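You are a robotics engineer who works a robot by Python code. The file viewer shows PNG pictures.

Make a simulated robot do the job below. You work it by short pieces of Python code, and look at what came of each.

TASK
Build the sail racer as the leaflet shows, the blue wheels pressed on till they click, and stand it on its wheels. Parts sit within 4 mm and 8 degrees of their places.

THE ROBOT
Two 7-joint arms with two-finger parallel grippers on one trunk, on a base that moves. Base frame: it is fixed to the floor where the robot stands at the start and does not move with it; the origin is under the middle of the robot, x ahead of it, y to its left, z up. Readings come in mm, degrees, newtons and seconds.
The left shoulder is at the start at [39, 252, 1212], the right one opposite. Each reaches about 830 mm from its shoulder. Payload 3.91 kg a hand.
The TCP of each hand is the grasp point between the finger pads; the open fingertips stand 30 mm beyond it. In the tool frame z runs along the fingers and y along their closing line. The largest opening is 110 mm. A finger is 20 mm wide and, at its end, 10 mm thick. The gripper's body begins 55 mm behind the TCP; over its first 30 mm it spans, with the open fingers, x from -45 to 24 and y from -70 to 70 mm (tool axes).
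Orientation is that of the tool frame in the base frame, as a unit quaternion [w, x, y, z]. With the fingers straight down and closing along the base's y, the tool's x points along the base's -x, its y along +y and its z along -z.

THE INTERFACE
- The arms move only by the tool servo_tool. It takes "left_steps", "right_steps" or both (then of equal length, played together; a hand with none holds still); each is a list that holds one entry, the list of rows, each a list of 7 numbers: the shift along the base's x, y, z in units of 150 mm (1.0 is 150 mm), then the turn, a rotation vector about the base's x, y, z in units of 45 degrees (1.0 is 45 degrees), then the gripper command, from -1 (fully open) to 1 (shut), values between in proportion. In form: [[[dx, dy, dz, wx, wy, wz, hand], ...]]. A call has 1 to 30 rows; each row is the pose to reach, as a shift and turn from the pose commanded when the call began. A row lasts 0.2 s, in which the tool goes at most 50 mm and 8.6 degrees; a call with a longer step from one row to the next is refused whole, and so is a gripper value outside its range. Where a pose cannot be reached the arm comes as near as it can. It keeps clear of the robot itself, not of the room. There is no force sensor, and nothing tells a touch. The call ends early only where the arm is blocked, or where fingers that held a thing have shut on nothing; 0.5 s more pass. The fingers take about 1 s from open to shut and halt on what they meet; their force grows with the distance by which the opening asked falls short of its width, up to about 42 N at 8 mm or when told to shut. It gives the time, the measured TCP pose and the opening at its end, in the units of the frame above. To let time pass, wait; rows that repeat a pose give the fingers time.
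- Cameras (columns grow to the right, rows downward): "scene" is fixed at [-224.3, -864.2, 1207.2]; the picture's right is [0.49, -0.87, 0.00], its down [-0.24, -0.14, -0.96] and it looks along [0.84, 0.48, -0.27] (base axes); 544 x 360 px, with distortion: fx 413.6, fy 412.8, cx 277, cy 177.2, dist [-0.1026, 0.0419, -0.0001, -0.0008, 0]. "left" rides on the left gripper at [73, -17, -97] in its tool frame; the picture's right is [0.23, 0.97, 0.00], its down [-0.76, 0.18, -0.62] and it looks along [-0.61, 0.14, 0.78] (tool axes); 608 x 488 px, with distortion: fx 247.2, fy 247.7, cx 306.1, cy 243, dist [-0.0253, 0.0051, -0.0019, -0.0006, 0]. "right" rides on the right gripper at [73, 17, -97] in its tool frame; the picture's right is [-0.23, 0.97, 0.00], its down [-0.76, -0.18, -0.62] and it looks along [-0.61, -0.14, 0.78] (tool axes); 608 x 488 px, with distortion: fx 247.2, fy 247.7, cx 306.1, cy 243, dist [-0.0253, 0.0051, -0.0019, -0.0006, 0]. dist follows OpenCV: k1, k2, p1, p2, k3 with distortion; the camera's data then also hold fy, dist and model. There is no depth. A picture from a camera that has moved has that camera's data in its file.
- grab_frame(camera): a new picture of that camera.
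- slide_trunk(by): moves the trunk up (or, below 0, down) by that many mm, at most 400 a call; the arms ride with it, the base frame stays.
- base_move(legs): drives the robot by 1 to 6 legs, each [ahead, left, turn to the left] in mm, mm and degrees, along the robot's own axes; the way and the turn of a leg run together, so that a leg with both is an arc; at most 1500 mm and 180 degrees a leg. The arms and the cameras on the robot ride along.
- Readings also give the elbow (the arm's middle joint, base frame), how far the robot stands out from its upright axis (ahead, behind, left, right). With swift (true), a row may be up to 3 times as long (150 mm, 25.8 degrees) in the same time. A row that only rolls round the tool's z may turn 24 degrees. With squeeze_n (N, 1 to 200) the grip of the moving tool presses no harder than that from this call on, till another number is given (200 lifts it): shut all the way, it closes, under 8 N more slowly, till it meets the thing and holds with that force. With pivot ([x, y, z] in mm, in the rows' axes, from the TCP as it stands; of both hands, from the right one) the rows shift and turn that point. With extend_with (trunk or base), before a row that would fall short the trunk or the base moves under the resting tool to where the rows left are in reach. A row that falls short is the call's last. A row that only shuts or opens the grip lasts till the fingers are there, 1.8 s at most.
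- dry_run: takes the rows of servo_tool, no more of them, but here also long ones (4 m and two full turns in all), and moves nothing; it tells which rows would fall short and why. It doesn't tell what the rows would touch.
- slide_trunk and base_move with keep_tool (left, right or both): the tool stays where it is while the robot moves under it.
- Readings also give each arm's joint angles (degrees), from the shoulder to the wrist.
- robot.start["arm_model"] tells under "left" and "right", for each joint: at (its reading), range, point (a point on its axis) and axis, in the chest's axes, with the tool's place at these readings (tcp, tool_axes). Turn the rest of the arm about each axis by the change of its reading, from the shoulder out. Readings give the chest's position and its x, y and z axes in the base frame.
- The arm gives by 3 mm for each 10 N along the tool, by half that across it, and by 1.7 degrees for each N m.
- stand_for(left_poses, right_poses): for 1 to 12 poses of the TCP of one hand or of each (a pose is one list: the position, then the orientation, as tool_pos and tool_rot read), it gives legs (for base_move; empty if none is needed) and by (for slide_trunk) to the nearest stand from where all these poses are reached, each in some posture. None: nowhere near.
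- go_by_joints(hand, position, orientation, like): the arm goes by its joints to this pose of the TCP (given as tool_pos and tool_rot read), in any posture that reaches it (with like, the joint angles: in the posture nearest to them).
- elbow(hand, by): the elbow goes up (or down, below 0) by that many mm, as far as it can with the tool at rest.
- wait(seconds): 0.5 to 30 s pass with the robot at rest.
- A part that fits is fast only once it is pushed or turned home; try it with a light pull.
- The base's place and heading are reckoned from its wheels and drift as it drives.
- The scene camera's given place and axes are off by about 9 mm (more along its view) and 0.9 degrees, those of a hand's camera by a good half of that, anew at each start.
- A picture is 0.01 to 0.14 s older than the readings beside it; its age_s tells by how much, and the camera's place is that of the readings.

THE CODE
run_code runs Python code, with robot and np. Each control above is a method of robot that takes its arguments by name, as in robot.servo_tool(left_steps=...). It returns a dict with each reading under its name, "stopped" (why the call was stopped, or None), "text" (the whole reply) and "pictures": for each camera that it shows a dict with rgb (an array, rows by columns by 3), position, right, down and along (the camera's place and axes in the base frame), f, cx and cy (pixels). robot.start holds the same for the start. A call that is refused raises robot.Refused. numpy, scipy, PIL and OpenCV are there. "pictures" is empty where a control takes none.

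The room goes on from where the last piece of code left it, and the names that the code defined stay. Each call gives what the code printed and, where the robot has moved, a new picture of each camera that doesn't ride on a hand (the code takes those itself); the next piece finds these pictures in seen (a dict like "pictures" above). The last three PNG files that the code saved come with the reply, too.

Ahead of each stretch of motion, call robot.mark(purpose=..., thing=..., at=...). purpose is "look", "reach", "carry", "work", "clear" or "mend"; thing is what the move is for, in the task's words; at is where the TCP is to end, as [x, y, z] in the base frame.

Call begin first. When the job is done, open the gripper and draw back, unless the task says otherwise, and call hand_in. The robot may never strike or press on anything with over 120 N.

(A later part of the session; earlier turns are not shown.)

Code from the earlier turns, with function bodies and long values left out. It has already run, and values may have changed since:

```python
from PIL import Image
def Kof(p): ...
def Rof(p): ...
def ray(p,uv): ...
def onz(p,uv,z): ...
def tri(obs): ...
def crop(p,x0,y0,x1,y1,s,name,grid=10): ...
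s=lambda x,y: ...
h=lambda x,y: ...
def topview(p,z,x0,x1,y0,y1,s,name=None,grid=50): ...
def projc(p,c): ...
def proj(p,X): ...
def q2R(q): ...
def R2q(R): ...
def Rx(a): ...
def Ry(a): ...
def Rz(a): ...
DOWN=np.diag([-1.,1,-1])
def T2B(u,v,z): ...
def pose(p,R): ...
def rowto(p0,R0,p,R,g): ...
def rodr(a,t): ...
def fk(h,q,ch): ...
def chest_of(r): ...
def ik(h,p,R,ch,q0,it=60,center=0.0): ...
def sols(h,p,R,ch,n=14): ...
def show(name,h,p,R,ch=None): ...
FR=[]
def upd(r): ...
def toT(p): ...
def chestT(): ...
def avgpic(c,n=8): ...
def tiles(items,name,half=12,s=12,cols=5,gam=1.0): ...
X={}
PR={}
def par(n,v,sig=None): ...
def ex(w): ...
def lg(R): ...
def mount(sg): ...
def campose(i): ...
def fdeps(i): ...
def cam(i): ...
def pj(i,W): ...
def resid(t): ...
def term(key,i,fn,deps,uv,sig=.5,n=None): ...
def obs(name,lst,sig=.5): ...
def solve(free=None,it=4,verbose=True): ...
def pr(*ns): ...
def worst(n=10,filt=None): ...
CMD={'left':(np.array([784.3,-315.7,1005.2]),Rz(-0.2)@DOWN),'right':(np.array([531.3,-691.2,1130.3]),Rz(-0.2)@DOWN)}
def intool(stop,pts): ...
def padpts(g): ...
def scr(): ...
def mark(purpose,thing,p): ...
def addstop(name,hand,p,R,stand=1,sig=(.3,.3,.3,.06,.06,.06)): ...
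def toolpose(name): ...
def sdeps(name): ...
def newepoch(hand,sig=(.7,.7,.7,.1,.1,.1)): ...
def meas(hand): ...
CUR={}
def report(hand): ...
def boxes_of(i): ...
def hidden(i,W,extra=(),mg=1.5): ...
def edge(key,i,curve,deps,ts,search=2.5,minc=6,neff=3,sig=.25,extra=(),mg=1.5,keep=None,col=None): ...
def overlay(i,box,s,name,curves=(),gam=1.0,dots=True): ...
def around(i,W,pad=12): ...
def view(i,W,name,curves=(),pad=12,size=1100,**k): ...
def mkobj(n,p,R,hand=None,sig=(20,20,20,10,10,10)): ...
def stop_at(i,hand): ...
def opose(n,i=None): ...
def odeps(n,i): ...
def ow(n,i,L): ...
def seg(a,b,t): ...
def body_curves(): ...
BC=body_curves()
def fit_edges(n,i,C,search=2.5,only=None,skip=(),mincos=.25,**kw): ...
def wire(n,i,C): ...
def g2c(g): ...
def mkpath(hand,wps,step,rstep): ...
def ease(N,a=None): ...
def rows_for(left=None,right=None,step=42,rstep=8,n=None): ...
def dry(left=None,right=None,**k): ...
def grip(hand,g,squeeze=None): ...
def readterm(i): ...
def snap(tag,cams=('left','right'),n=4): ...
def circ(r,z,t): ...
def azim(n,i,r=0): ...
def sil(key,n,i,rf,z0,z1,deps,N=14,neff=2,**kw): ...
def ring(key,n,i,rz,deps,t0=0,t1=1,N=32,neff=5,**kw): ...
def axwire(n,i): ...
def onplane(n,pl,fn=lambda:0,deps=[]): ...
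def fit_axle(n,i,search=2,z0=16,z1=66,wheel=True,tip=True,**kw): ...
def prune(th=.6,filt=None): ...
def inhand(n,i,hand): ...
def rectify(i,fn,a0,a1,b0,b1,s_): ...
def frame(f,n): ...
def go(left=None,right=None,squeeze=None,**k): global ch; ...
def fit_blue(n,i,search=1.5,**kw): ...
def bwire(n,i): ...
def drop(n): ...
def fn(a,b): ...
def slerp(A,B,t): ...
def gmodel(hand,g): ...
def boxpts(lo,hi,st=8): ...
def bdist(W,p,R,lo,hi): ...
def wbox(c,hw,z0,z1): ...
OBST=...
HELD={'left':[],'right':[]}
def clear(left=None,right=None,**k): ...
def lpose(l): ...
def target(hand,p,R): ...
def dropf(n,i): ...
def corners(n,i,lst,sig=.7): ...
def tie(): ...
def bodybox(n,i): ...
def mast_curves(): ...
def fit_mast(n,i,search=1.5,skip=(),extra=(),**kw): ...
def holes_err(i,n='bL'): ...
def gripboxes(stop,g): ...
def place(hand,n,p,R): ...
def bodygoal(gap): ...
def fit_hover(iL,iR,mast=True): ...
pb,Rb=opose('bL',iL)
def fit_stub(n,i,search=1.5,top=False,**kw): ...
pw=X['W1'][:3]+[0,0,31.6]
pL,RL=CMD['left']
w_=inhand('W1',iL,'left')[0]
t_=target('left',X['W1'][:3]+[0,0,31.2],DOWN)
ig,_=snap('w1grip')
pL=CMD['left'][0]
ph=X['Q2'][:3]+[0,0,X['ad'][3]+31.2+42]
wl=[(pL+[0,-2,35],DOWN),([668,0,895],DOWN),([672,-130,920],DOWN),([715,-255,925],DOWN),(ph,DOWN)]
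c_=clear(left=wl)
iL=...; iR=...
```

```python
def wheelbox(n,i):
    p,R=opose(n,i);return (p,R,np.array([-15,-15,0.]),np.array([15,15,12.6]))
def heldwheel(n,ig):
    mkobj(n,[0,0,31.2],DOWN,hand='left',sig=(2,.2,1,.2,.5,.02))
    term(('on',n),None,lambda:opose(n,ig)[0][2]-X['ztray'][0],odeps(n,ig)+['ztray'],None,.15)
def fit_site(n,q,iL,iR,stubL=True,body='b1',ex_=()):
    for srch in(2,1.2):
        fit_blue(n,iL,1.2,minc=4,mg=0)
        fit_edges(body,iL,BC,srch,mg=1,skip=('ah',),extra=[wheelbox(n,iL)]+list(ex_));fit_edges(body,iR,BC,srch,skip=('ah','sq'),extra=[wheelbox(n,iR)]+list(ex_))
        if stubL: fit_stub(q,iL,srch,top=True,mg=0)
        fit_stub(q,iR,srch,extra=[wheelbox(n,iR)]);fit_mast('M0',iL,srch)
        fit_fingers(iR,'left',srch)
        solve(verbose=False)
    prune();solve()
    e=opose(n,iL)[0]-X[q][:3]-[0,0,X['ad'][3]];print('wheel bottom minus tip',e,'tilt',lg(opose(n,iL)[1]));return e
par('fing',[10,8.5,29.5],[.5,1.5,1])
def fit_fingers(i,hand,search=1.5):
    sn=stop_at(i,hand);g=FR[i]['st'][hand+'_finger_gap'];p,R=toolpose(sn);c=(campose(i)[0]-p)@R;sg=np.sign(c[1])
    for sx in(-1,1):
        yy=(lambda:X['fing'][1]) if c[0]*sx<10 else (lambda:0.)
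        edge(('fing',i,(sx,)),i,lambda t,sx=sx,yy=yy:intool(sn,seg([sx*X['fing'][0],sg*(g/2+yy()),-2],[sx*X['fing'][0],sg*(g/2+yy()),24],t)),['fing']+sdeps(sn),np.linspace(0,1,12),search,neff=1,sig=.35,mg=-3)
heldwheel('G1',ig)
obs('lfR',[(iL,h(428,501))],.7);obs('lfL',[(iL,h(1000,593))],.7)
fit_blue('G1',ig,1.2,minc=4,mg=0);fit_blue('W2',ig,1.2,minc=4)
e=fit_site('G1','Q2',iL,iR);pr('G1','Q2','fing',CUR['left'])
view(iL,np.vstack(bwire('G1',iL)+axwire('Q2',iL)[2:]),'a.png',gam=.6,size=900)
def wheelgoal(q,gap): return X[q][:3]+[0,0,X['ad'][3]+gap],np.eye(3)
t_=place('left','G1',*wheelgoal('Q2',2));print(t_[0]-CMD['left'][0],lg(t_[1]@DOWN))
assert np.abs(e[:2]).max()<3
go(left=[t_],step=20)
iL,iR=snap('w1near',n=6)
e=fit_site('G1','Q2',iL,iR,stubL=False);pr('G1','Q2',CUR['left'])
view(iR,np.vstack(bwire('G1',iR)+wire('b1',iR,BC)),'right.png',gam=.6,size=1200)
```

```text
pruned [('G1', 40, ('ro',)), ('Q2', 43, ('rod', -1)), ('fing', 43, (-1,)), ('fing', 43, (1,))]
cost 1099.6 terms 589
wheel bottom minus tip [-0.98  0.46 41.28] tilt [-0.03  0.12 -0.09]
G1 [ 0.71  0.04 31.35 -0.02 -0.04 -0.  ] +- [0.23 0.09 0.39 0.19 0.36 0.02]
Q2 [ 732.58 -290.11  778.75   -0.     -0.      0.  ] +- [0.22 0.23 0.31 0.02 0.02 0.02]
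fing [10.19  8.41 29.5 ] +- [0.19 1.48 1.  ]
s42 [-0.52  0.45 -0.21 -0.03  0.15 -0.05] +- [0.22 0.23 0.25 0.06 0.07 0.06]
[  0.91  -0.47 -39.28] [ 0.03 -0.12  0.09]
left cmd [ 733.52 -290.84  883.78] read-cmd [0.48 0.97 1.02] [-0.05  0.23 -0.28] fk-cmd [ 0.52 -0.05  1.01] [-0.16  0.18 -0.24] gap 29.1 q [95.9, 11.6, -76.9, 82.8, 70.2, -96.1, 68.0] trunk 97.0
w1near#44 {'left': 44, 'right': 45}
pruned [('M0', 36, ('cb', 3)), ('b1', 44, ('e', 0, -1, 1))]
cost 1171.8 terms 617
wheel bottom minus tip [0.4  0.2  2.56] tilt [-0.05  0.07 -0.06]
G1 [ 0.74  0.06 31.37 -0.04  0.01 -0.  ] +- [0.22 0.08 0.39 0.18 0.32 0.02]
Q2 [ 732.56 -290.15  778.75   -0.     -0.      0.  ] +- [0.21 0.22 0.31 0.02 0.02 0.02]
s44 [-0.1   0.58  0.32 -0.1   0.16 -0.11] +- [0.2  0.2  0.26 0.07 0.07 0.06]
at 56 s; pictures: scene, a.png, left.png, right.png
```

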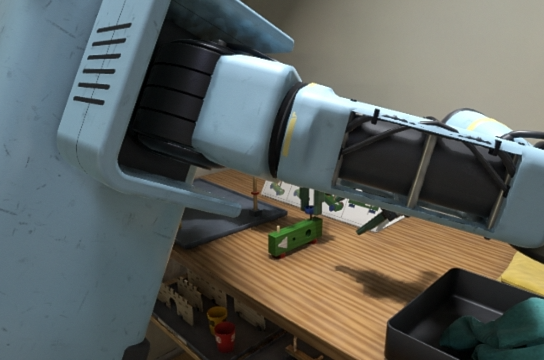

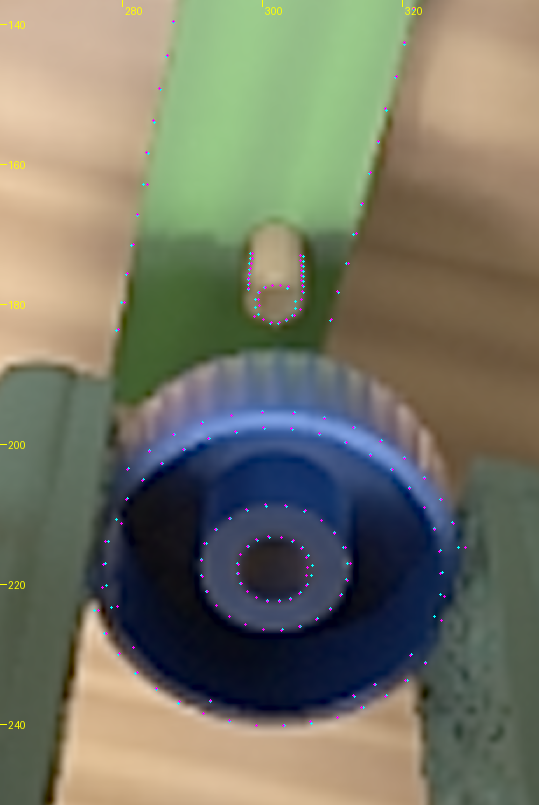

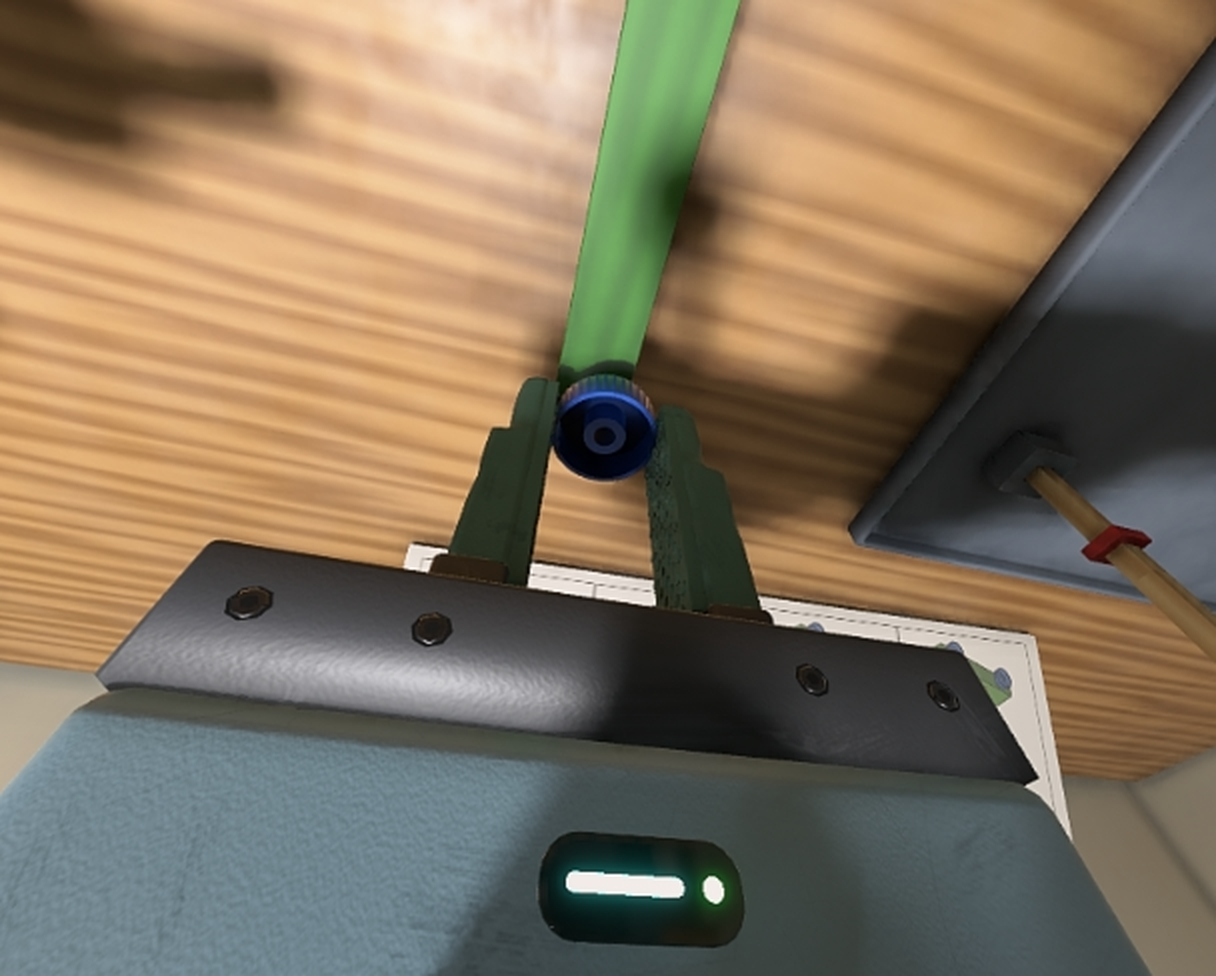

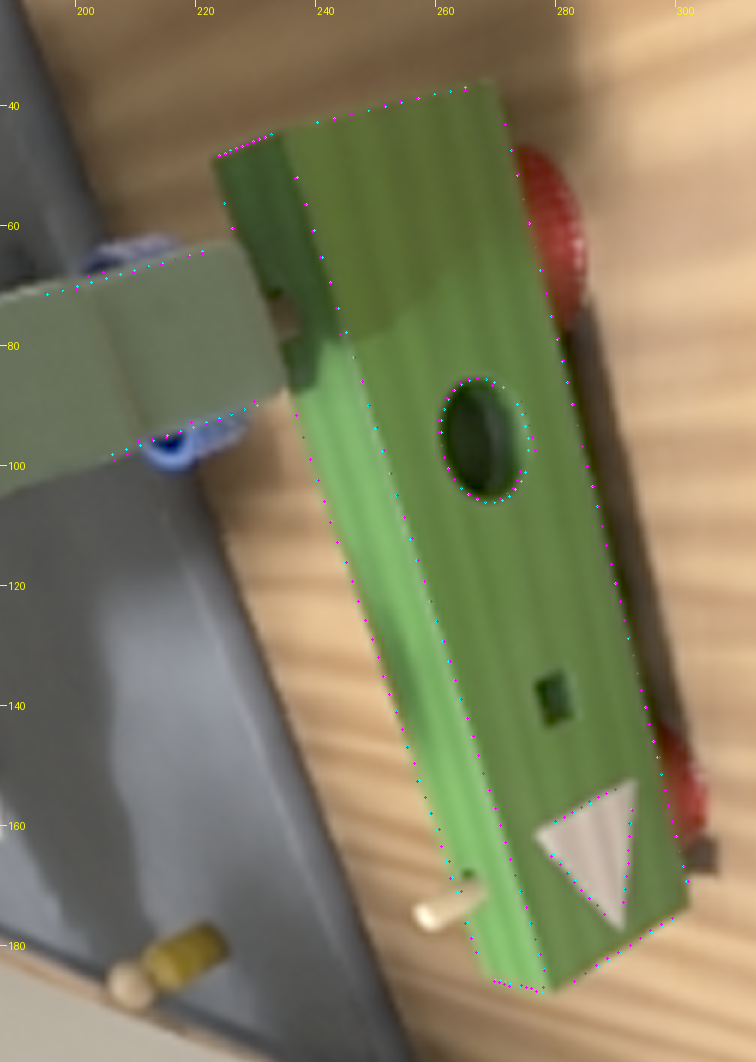

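```python
pL,RL=CMD['left'];p0w=pL-e   # command at which the wheel's bottom is at the tip
mark('work','first blue wheel',p0w-[0,0,11])
go(left=[(p0w+[0,0,1],RL),(p0w-[0,0,6],RL)],n=5)
def loaded(tag,n,q,ex_=()):
    iL,iR=snap(tag);PR[CUR['left']][1][:]=[1.5,1.5,10,.5,.5,.5]
    solve([CUR['left']],verbose=False)
    for srch in(2,1.2):
        fit_mast('M0',iL,srch);fit_fingers(iR,'left',srch);solve([CUR['left']],verbose=False)
    m=f'{n}_{iL}';mkobj(m,X[n][:3],opose(n)[1],hand='left',sig=(.3,.2,5,.3,2,.02))
    for srch in(1.5,1.,1.): fit_blue(m,iL,srch,minc=4,mg=0);solve([m],verbose=False)
    e=opose(m,iL)[0]-X[q][:3]-[0,0,X['ad'][3]]
    print('arm gives',X[CUR['left']],'slip',X[m]-np.r_[X[n][:3],0,0,0],'wheel bottom minus tip',e)
    view(iL,np.vstack(bwire(m,iL)),'a.png',gam=.55,size=700,dots=False);drop(m)
    return iL,iR,e
iL,iR,e=loaded('w1in','G1','Q2')
```

```text
left cmd [ 733.12 -291.04  875.22] read-cmd [-0.27  0.16 -0.62] [-0.05  0.23 -0.28] fk-cmd [ 0.33 -0.99  0.46] [-0.19  0.22 -0.22] gap 29.1 q [95.1, 11.4, -77.3, 82.3, 69.5, -95.3, 67.8] trunk 97.0
w1in#46 {'left': 46, 'right': 47}
arm gives [-0.21 -0.28 -0.22 -0.12  0.2  -0.14] slip [ 0.01  0.   -0.02  0.   -0.04 -0.  ] wheel bottom minus tip [-0.13 -0.87 -6.52]
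at 57 s; pictures: scene, left.png, right.png, a.png
```

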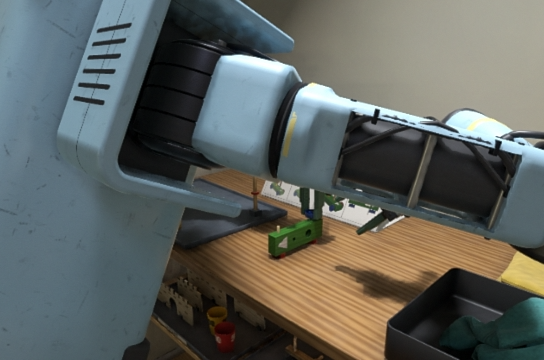

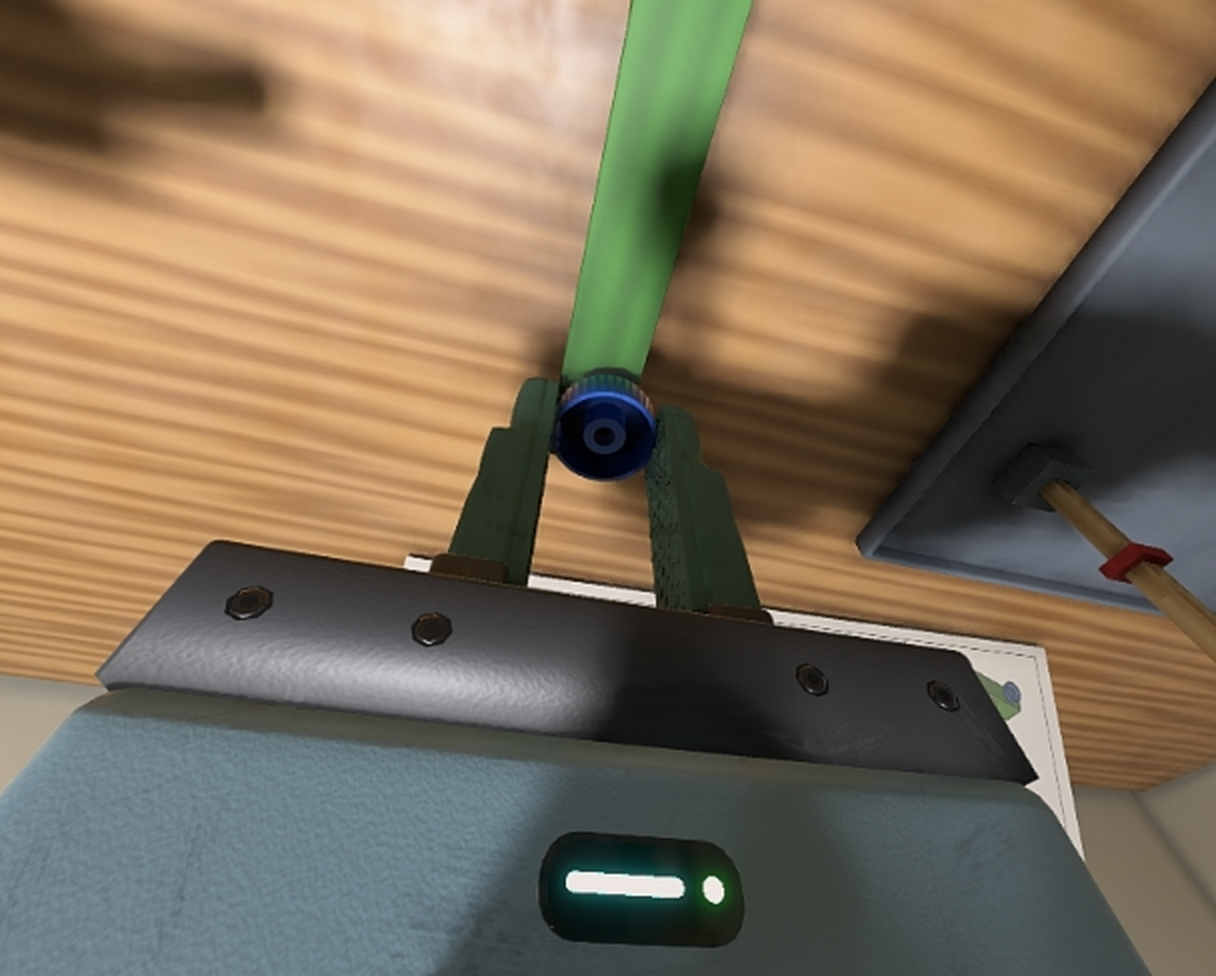

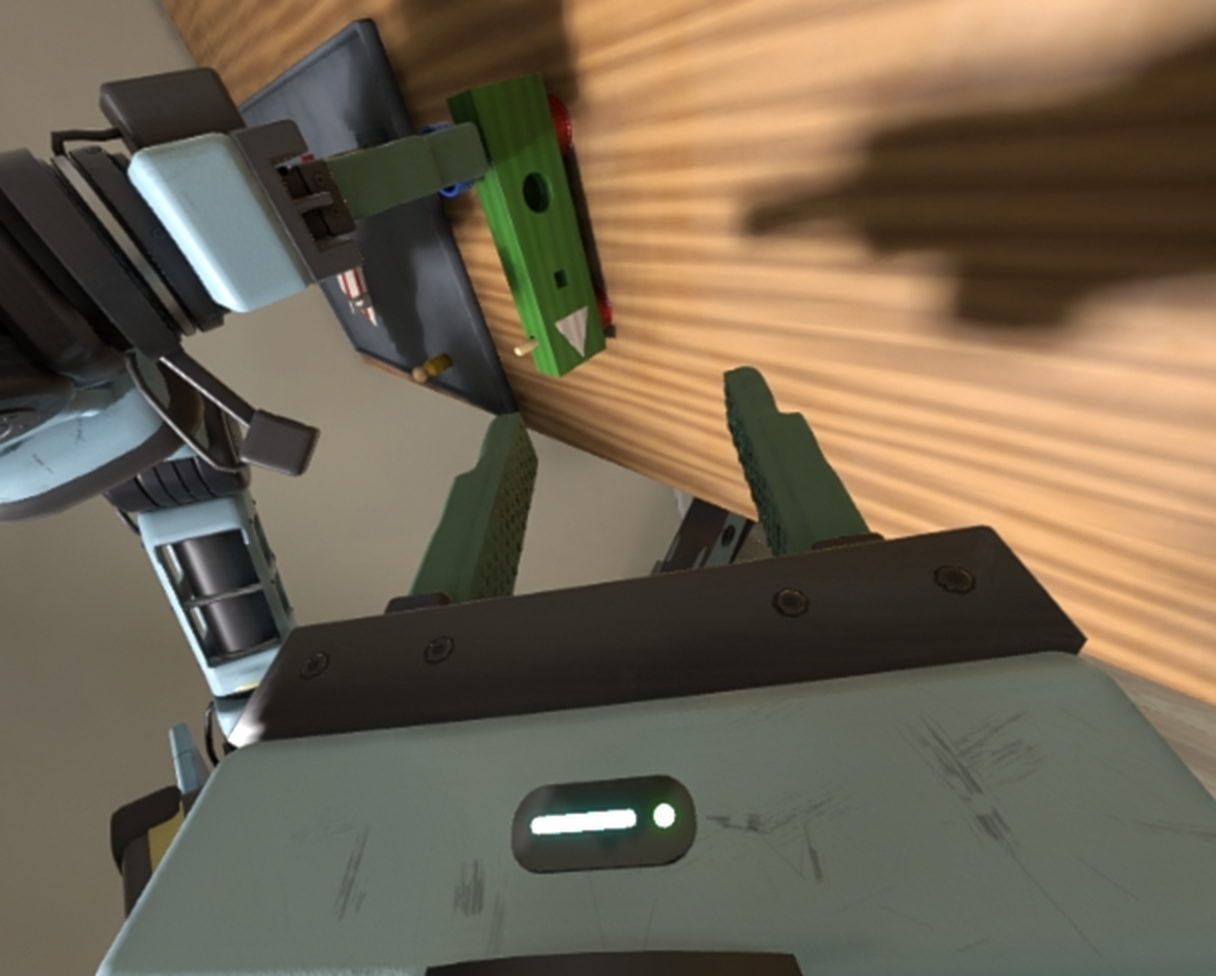

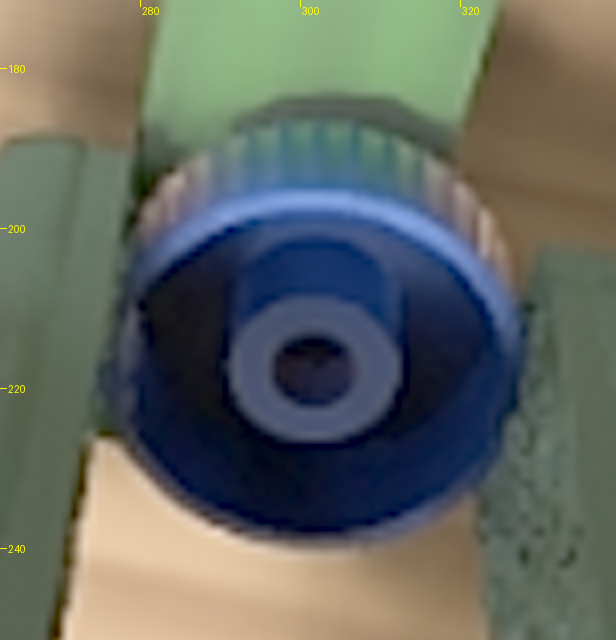

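```python
p0w=p0w+[0,.5,0]
go(left=[(p0w-[0,0,18],RL)],n=6)
iL,iR,e=loaded('w1press','G1','Q2')
```

```text
left cmd [ 733.12 -290.54  863.22] read-cmd [ 0.59 -0.37  7.68] [-0.05  0.23 -0.15] fk-cmd [ 0.55 -1.15  7.73] [-0.18  0.16 -0.15] gap 29.1 q [94.7, 11.3, -77.4, 81.7, 69.1, -94.9, 67.4] trunk 97.0
w1press#48 {'left': 48, 'right': 49}
arm gives [ 0.54 -0.26  7.72 -0.14  0.14 -0.01] slip [ 0.01  0.   -0.11  0.   -0.1  -0.  ] wheel bottom minus tip [  0.65  -0.36 -10.49]
at 59 s; pictures: scene, left.png, right.png, a.png
```

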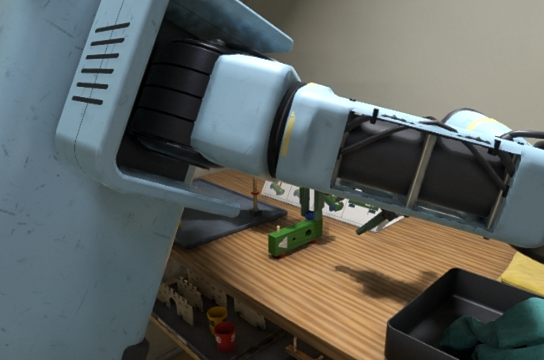

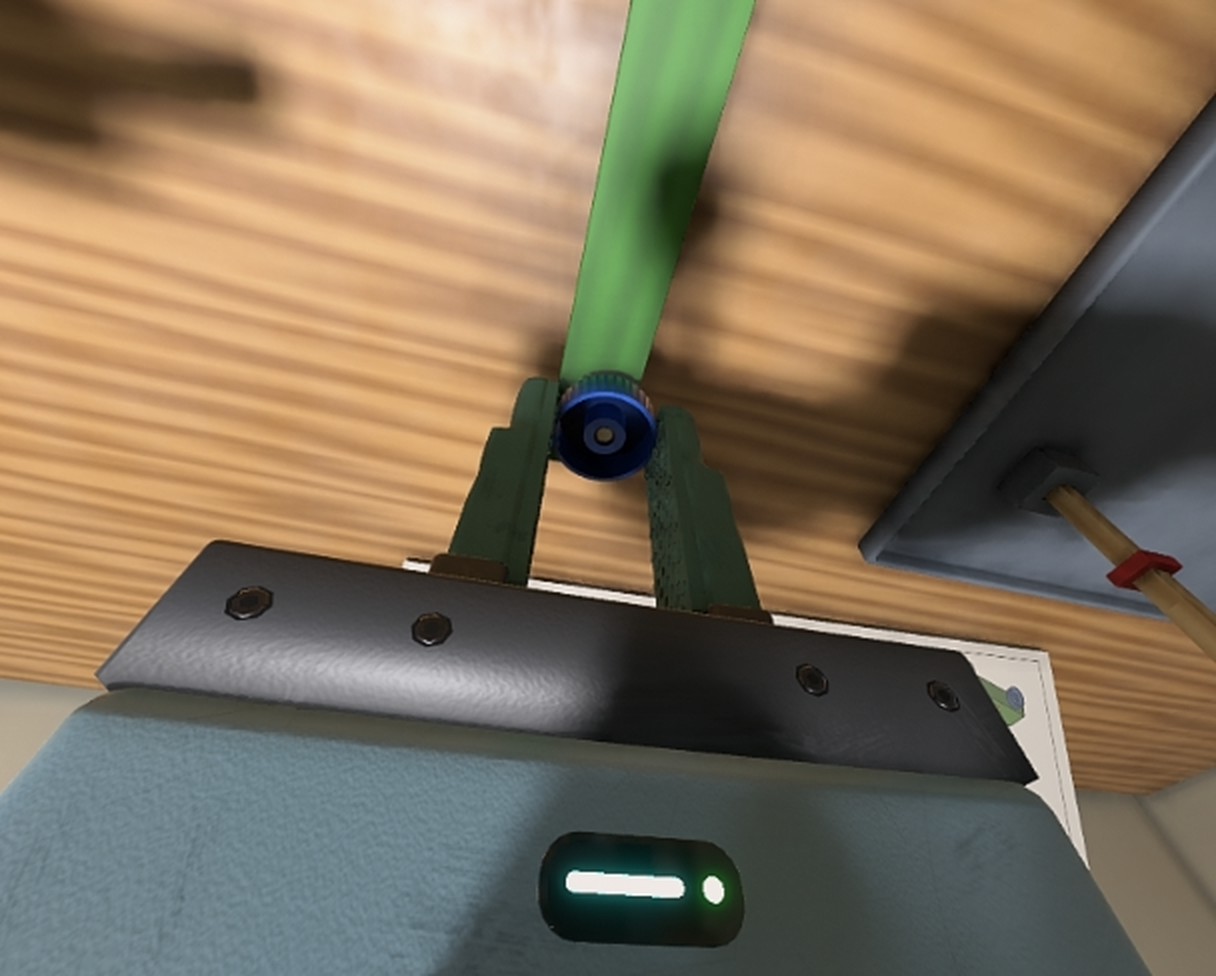

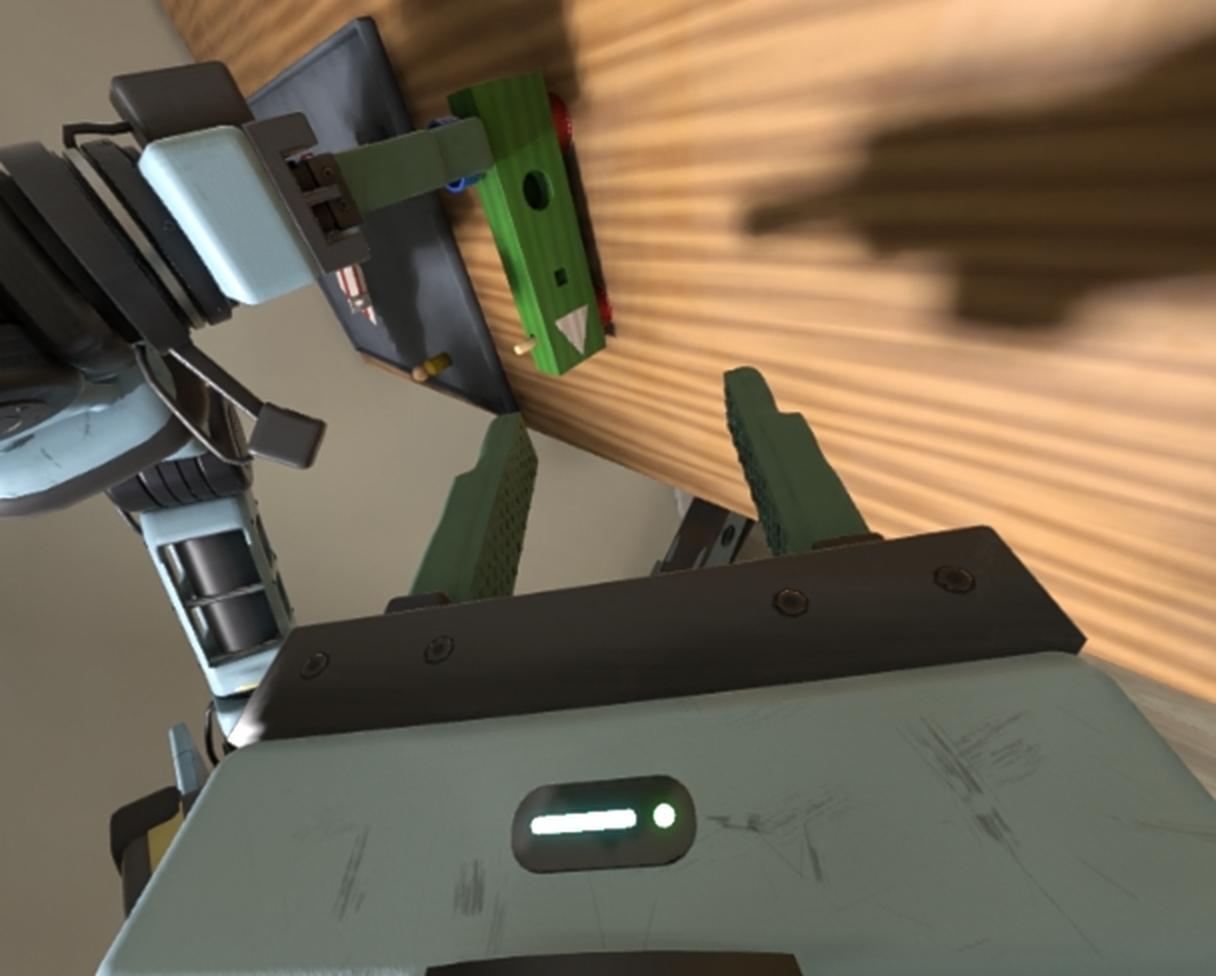

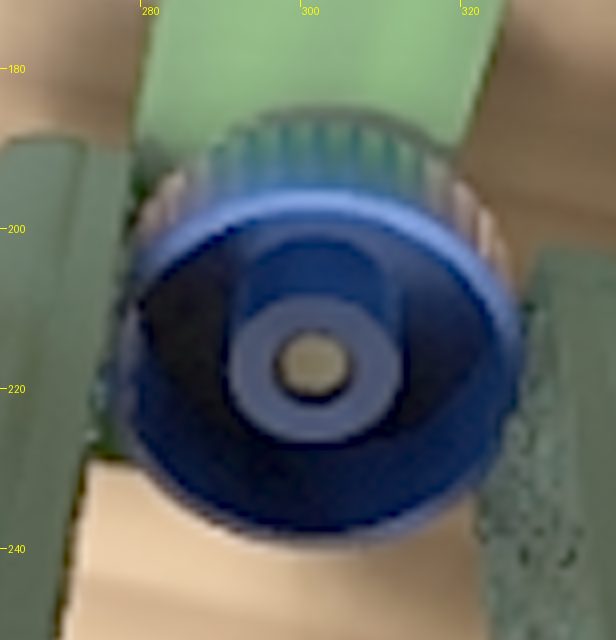

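```python
iP,iPR=iL,iR
go(left=[(p0w-[0,0,6.3],RL)],n=4)
iL,iR,e=loaded('w1pull','G1','Q2')
def sidebyside(ims,name):
    W=sum(i.width for i in ims);o=Image.new('RGB',(W,max(i.height for i in ims)));x=0
    for i in ims:o.paste(i,(x,0));x+=i.width
    o.save(name)
sidebyside([overlay(i,(200,25,320,200),6,None,dots=False,gam=.7) for i in(iPR,iR)],'right.png')
```

```text
left cmd [ 733.12 -290.54  874.92] read-cmd [-0.33 -0.15 -0.52] [-0.16  0.21 -0.28] fk-cmd [-0.45 -1.    0.1 ] [-0.14  0.21 -0.29] gap 29.1 q [95.7, 11.6, -78.2, 82.4, 70.2, -94.7, 68.0] trunk 97.0
w1pull#50 {'left': 50, 'right': 51}
arm gives [ 0.17 -0.51 -0.28 -0.09  0.14 -0.2 ] slip [ 0.    0.01 -0.05 -0.   -0.02 -0.  ] wheel bottom minus tip [ 0.27 -0.57 -6.86]
at 60 s; pictures: scene, left.png, a.png, right.png
```

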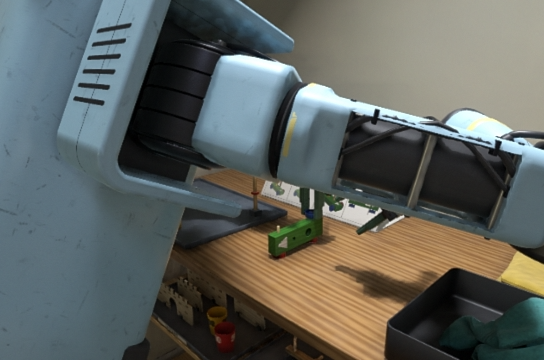

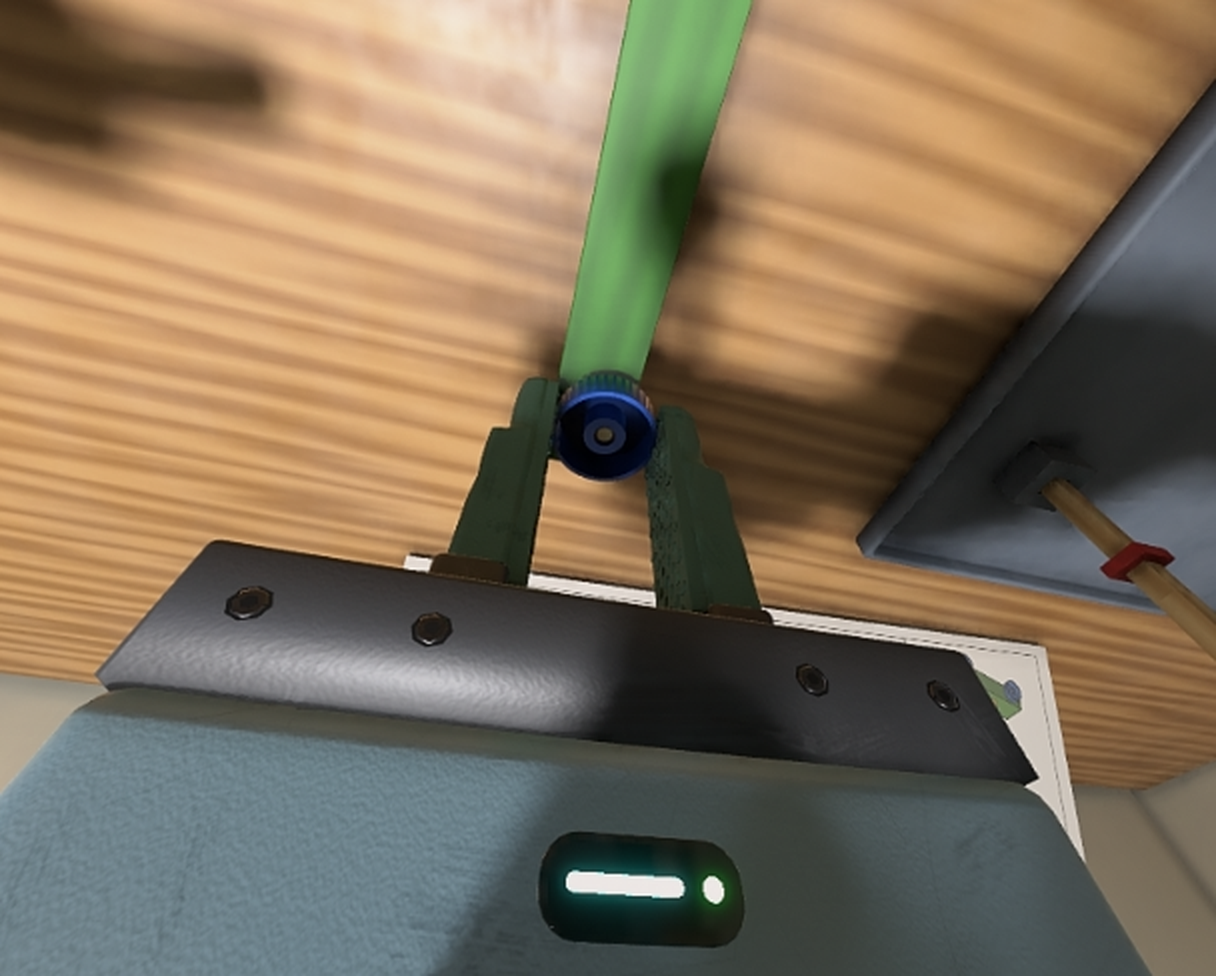

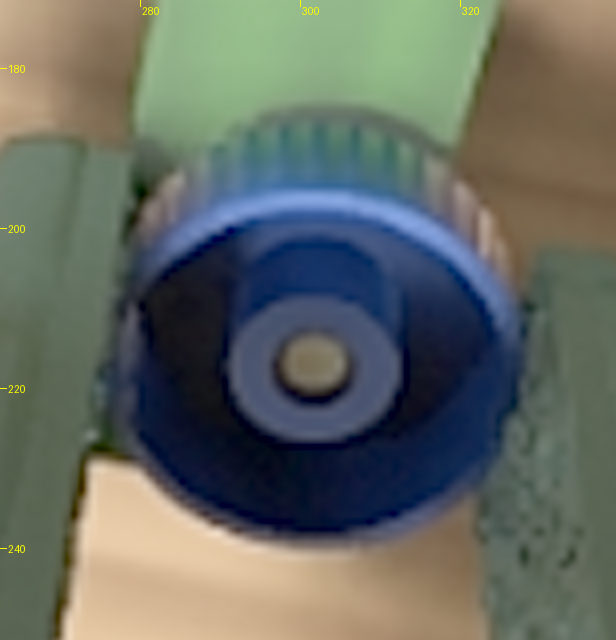

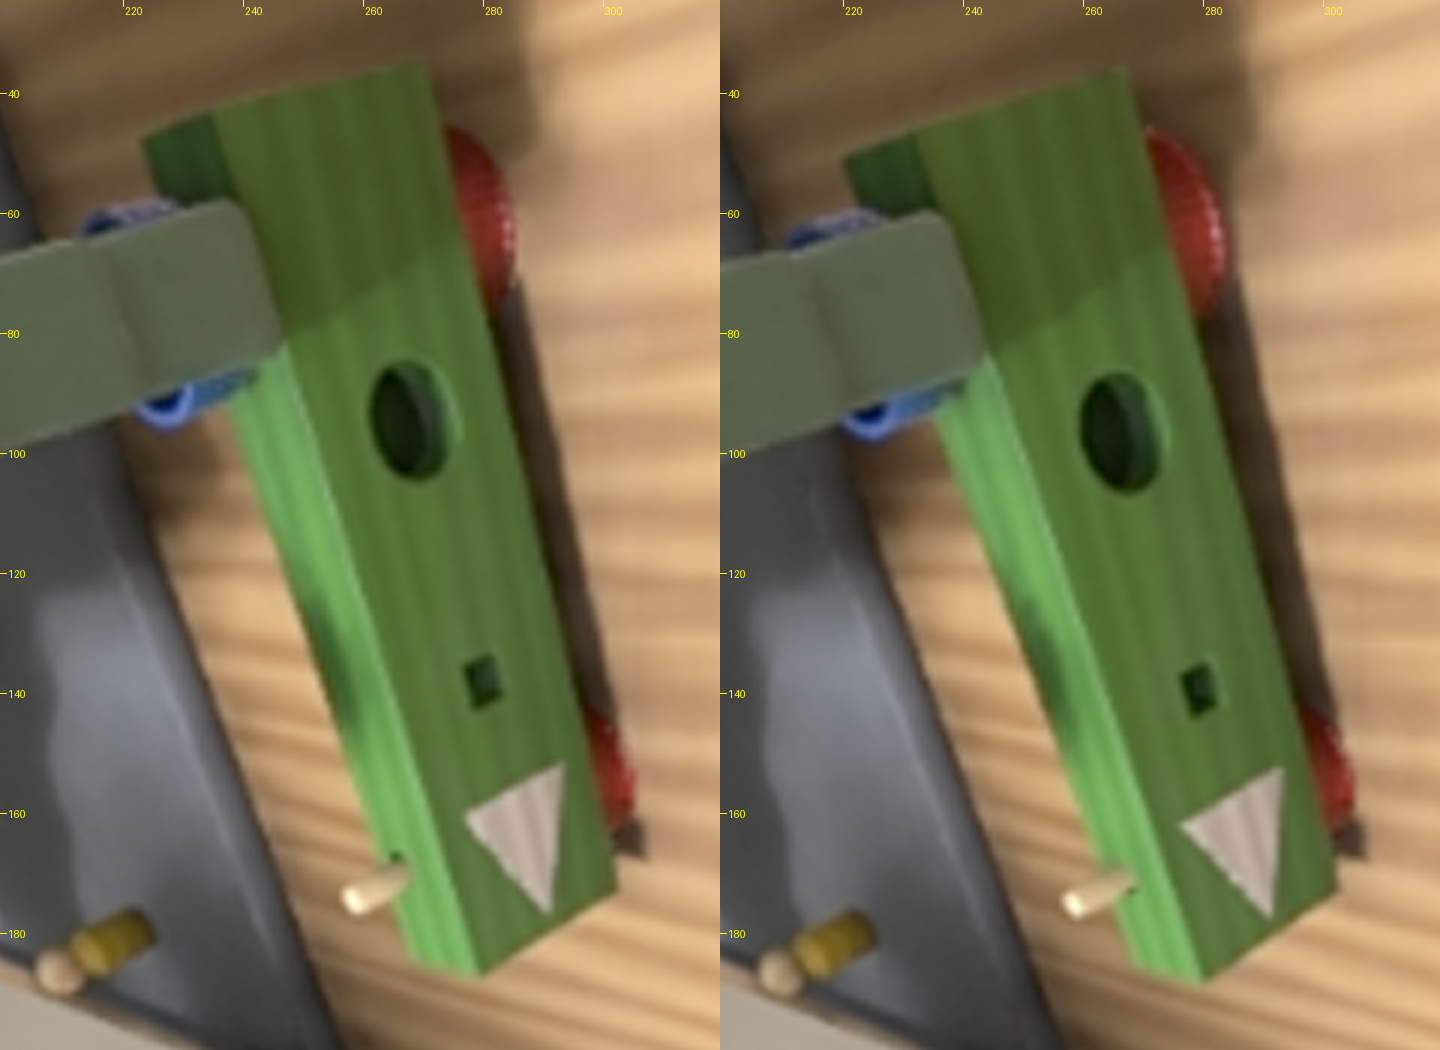

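```python
go(left=[(p0w-[0,-.3,10.5],RL)],n=2)
mark('clear','first blue wheel',p0w+[0,0,20])
grip('left',46)
pw=X['W2'][:3]+[0,-.1,31.7];pL,RL=CMD['left']
wl=[(pL+[-2,2,30],RL),([680,-190,915],DOWN),([668,-50,910],DOWN),([690,55,885],DOWN),(pw+[-2,-2,30],DOWN),(pw,DOWN)]
c_=clear(left=wl)
if dry(left=wl) and c_[('left','mast')][0]>15:
    mark('reach','second blue wheel',pw)
    go(left=wl);iL,iR=snap('w2')
    for srch in(1.5,1.):
        fit_blue('W2',iL,srch,minc=4);solve(verbose=False)
    print(inhand('W2',iL,'left')[0])
```

```text
left cmd [ 733.12 -290.24  870.72] read-cmd [ 0.65 -0.55  0.18] [-0.07  0.34 -0.15] fk-cmd [ 0.1  -0.08  1.01] [-0.16  0.27 -0.22] gap 29.1 q [95.4, 11.7, -78.3, 82.2, 70.0, -94.4, 67.8] trunk 97.0
left cmd [ 733.12 -290.24  870.72] read-cmd [ 0.43 -0.83  0.28] [ 0.23 -0.07 -0.14] fk-cmd [ 0.05 -0.06  1.06] [ 0.26 -0.01 -0.15] gap 46.1 q [95.5, 11.6, -78.5, 82.3, 69.7, -94.6, 68.1] trunk 97.0
clearances {('left', 'P2'): (19.6, 0), ('left', 'body'): (19.0, 0), ('left', 'mast'): (27.3, 9), ('left', 'table'): (6.9, 15), ('left', 'tray'): (3.4, 15)}
rows 16 every row is in reach
left cmd [730.32  99.41 814.39] read-cmd [-0.17 -0.76  0.11] [-0.13  0.1  -0.19] fk-cmd [ 1.45 -0.36  0.2 ] [-0.14 -0.02 -0.14] gap 46.0 q [82.9, 58.9, -70.6, 88.3, 74.3, -81.0, 27.9] trunk 97.0
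w2#52 {'left': 52, 'right': 53}
[ 0.03 -0.69 31.21]
at 64 s; pictures: scene, left.png, right.png
```

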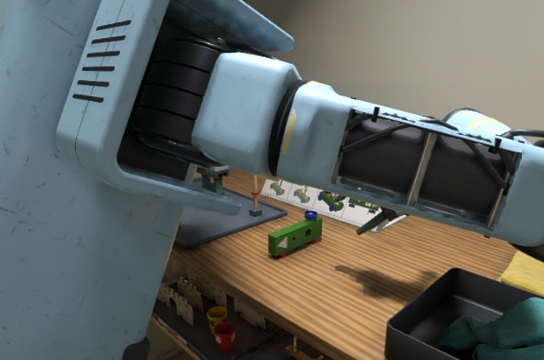

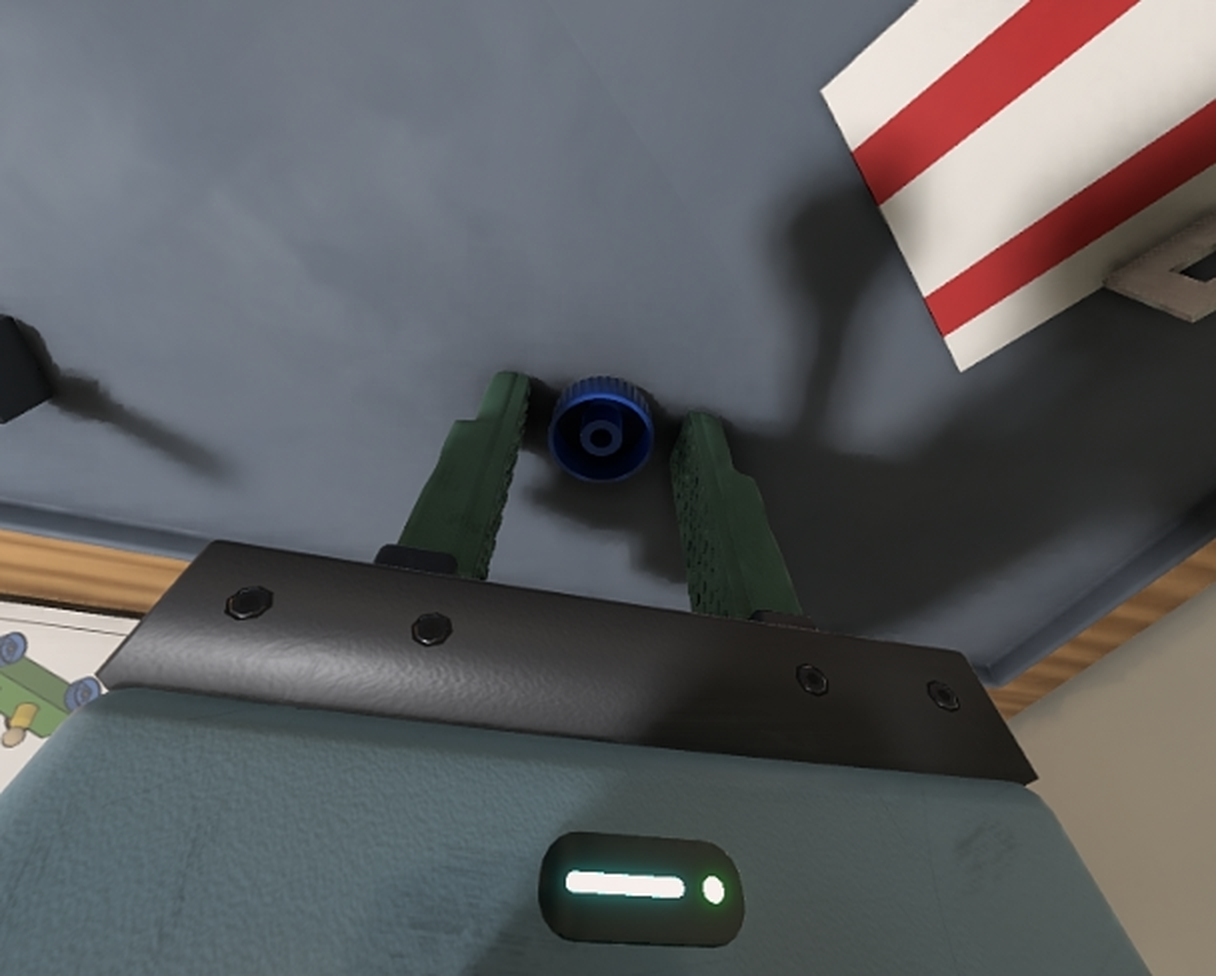

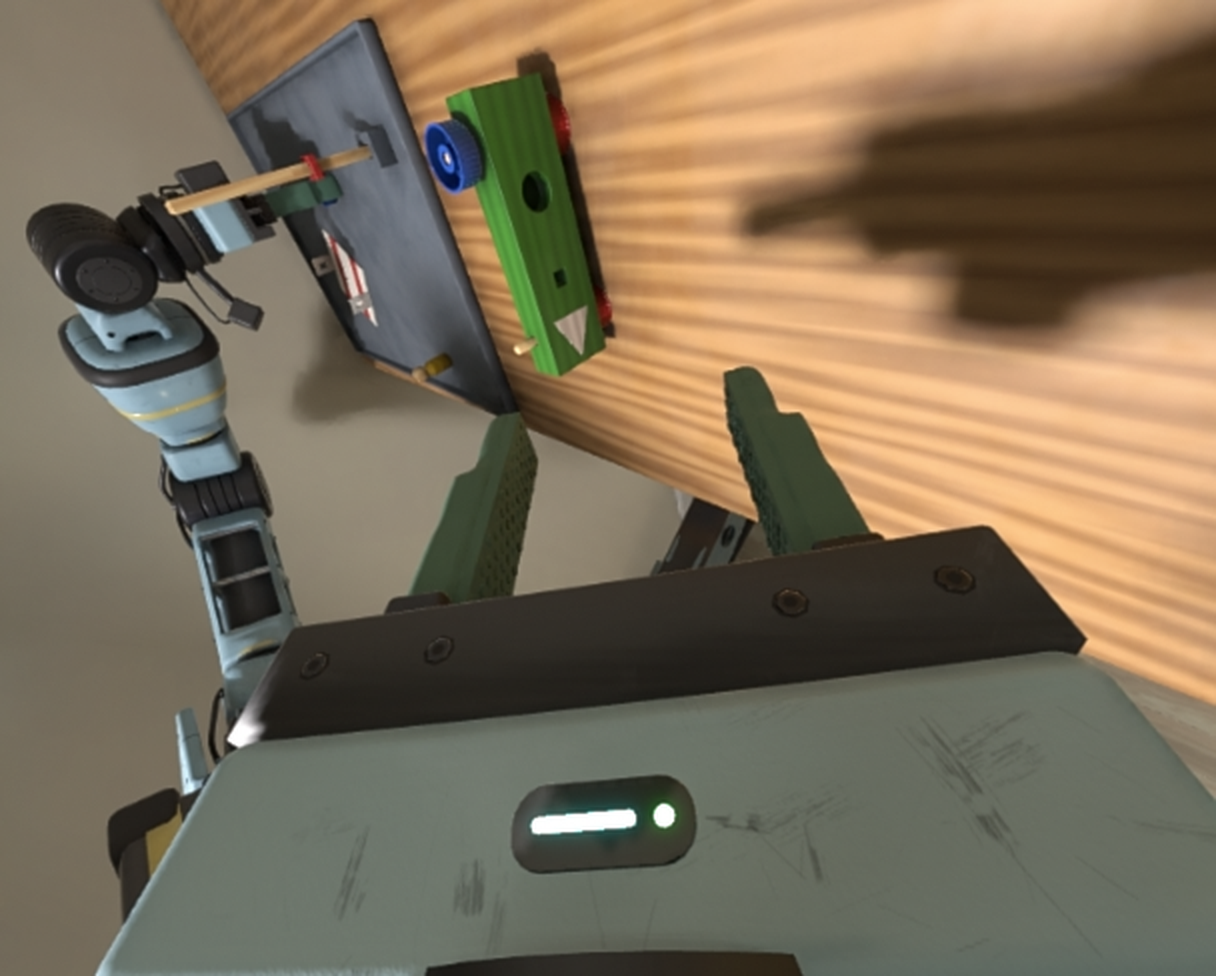

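```python
grip('left',0,200)
ig,igR=snap('w2grip')
pb,Rb=opose('b1');mkobj('b2',pb,Rb,sig=(3,3,.3,.3,.3,2))
mkobj('Q3',X['Q1'][:3],np.eye(3),sig=(1.5,1.5,1,.02,.02,.02));onplane('Q3','ztab')
mkobj('WR',X['Q2'][:3]+[0,0,60.7],np.eye(3),sig=(1.5,1.5,1,.3,.3,.02))
pL=CMD['left'][0];ph=X['Q3'][:3]+[0,0,X['ad'][3]+31.2+42]
wl=[(pL+[-5,-4,35],DOWN),([672,20,890],DOWN),([645,-120,918],DOWN),([631,-250,925],DOWN),(ph,DOWN)]
c_=clear(left=wl)
if dry(left=wl) and c_[('left','mast')][0]>15:
    mark('carry','second blue wheel',ph-[0,0,53])
    go(left=wl);iL,iR=snap('w2hover',n=6)
    heldwheel('G2',ig);fit_blue('G2',ig,1.5,minc=4,mg=0)
    for i in(53,igR): fit_edges('b2',i,BC,1.5,skip=('ah','sq'),extra=[wheelbox('WR',i)]);fit_stub('Q3',i,1.5)
    solve(verbose=False)
    e=fit_site('G2','Q3',iL,iR,body='b2',ex_=[wheelbox('WR',iL)]);pr('G2','Q3','b2',CUR['left'])
    view(iL,np.vstack(bwire('G2',iL)+wire('b2',iL,BC)),'a.png',gam=.6,size=1200)
```

```text
left cmd [730.32  99.41 814.39] read-cmd [-0.3  -1.01  0.31] [-0.02  0.11 -0.3 ] fk-cmd [ 0.81  0.36 -0.11] [ 0.01  0.01 -0.09] gap 29.3 q [82.9, 59.0, -70.7, 88.4, 74.2, -81.0, 28.0] trunk 97.0
w2grip#54 {'left': 54, 'right': 55}
clearances {('left', 'table'): (19.0, 0), ('left', 'tray'): (15.5, 0), ('left', 'mast'): (33.6, 4), ('left', 'P1'): (44.8, 12), ('left', 'body'): (57.9, 13)}
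rows 14 every row is in reach
left cmd [ 628.49 -289.69  923.11] read-cmd [-0.56 -0.57  0.39] [ 0.1   0.13 -0.06] fk-cmd [ 0.2  -0.69  0.36] [ 0.02 -0.02 -0.05] gap 29.3 q [98.4, 16.7, -79.2, 108.0, 76.4, -100.3, 88.7] trunk 97.0
w2hover#56 {'left': 56, 'right': 57}
pruned [('M0', 1, ('ct', 1)), ('M0', 32, ('ct', 2)), ('fing', 51, (-1,)), ('Q3', 53, ('rod', 1)), ('Q3', 55, ('rod', 1)), ('b2', 56, ('e', 1, 1, -1))]
cost 1393.6 terms 732
wheel bottom minus tip [-0.59  0.19 42.54] tilt [ 0.13  0.   -0.06]
G2 [-0.07  0.05 31.11 -0.01  0.07 -0.  ] +- [0.25 0.09 0.37 0.19 0.33 0.02]
Q3 [ 629.39 -289.57  778.84   -0.      0.     -0.  ] +- [0.27 0.28 0.25 0.02 0.02 0.02]
b2 [ 681.55 -293.21  813.42    0.12    0.07    0.3 ] +- [0.26 0.29 0.23 0.19 0.14 0.14]
s56 [-0.1  -0.06  0.74  0.15 -0.08 -0.02] +- [0.26 0.27 0.27 0.07 0.07 0.06]
at 68 s; pictures: scene, left.png, right.png, a.png
```

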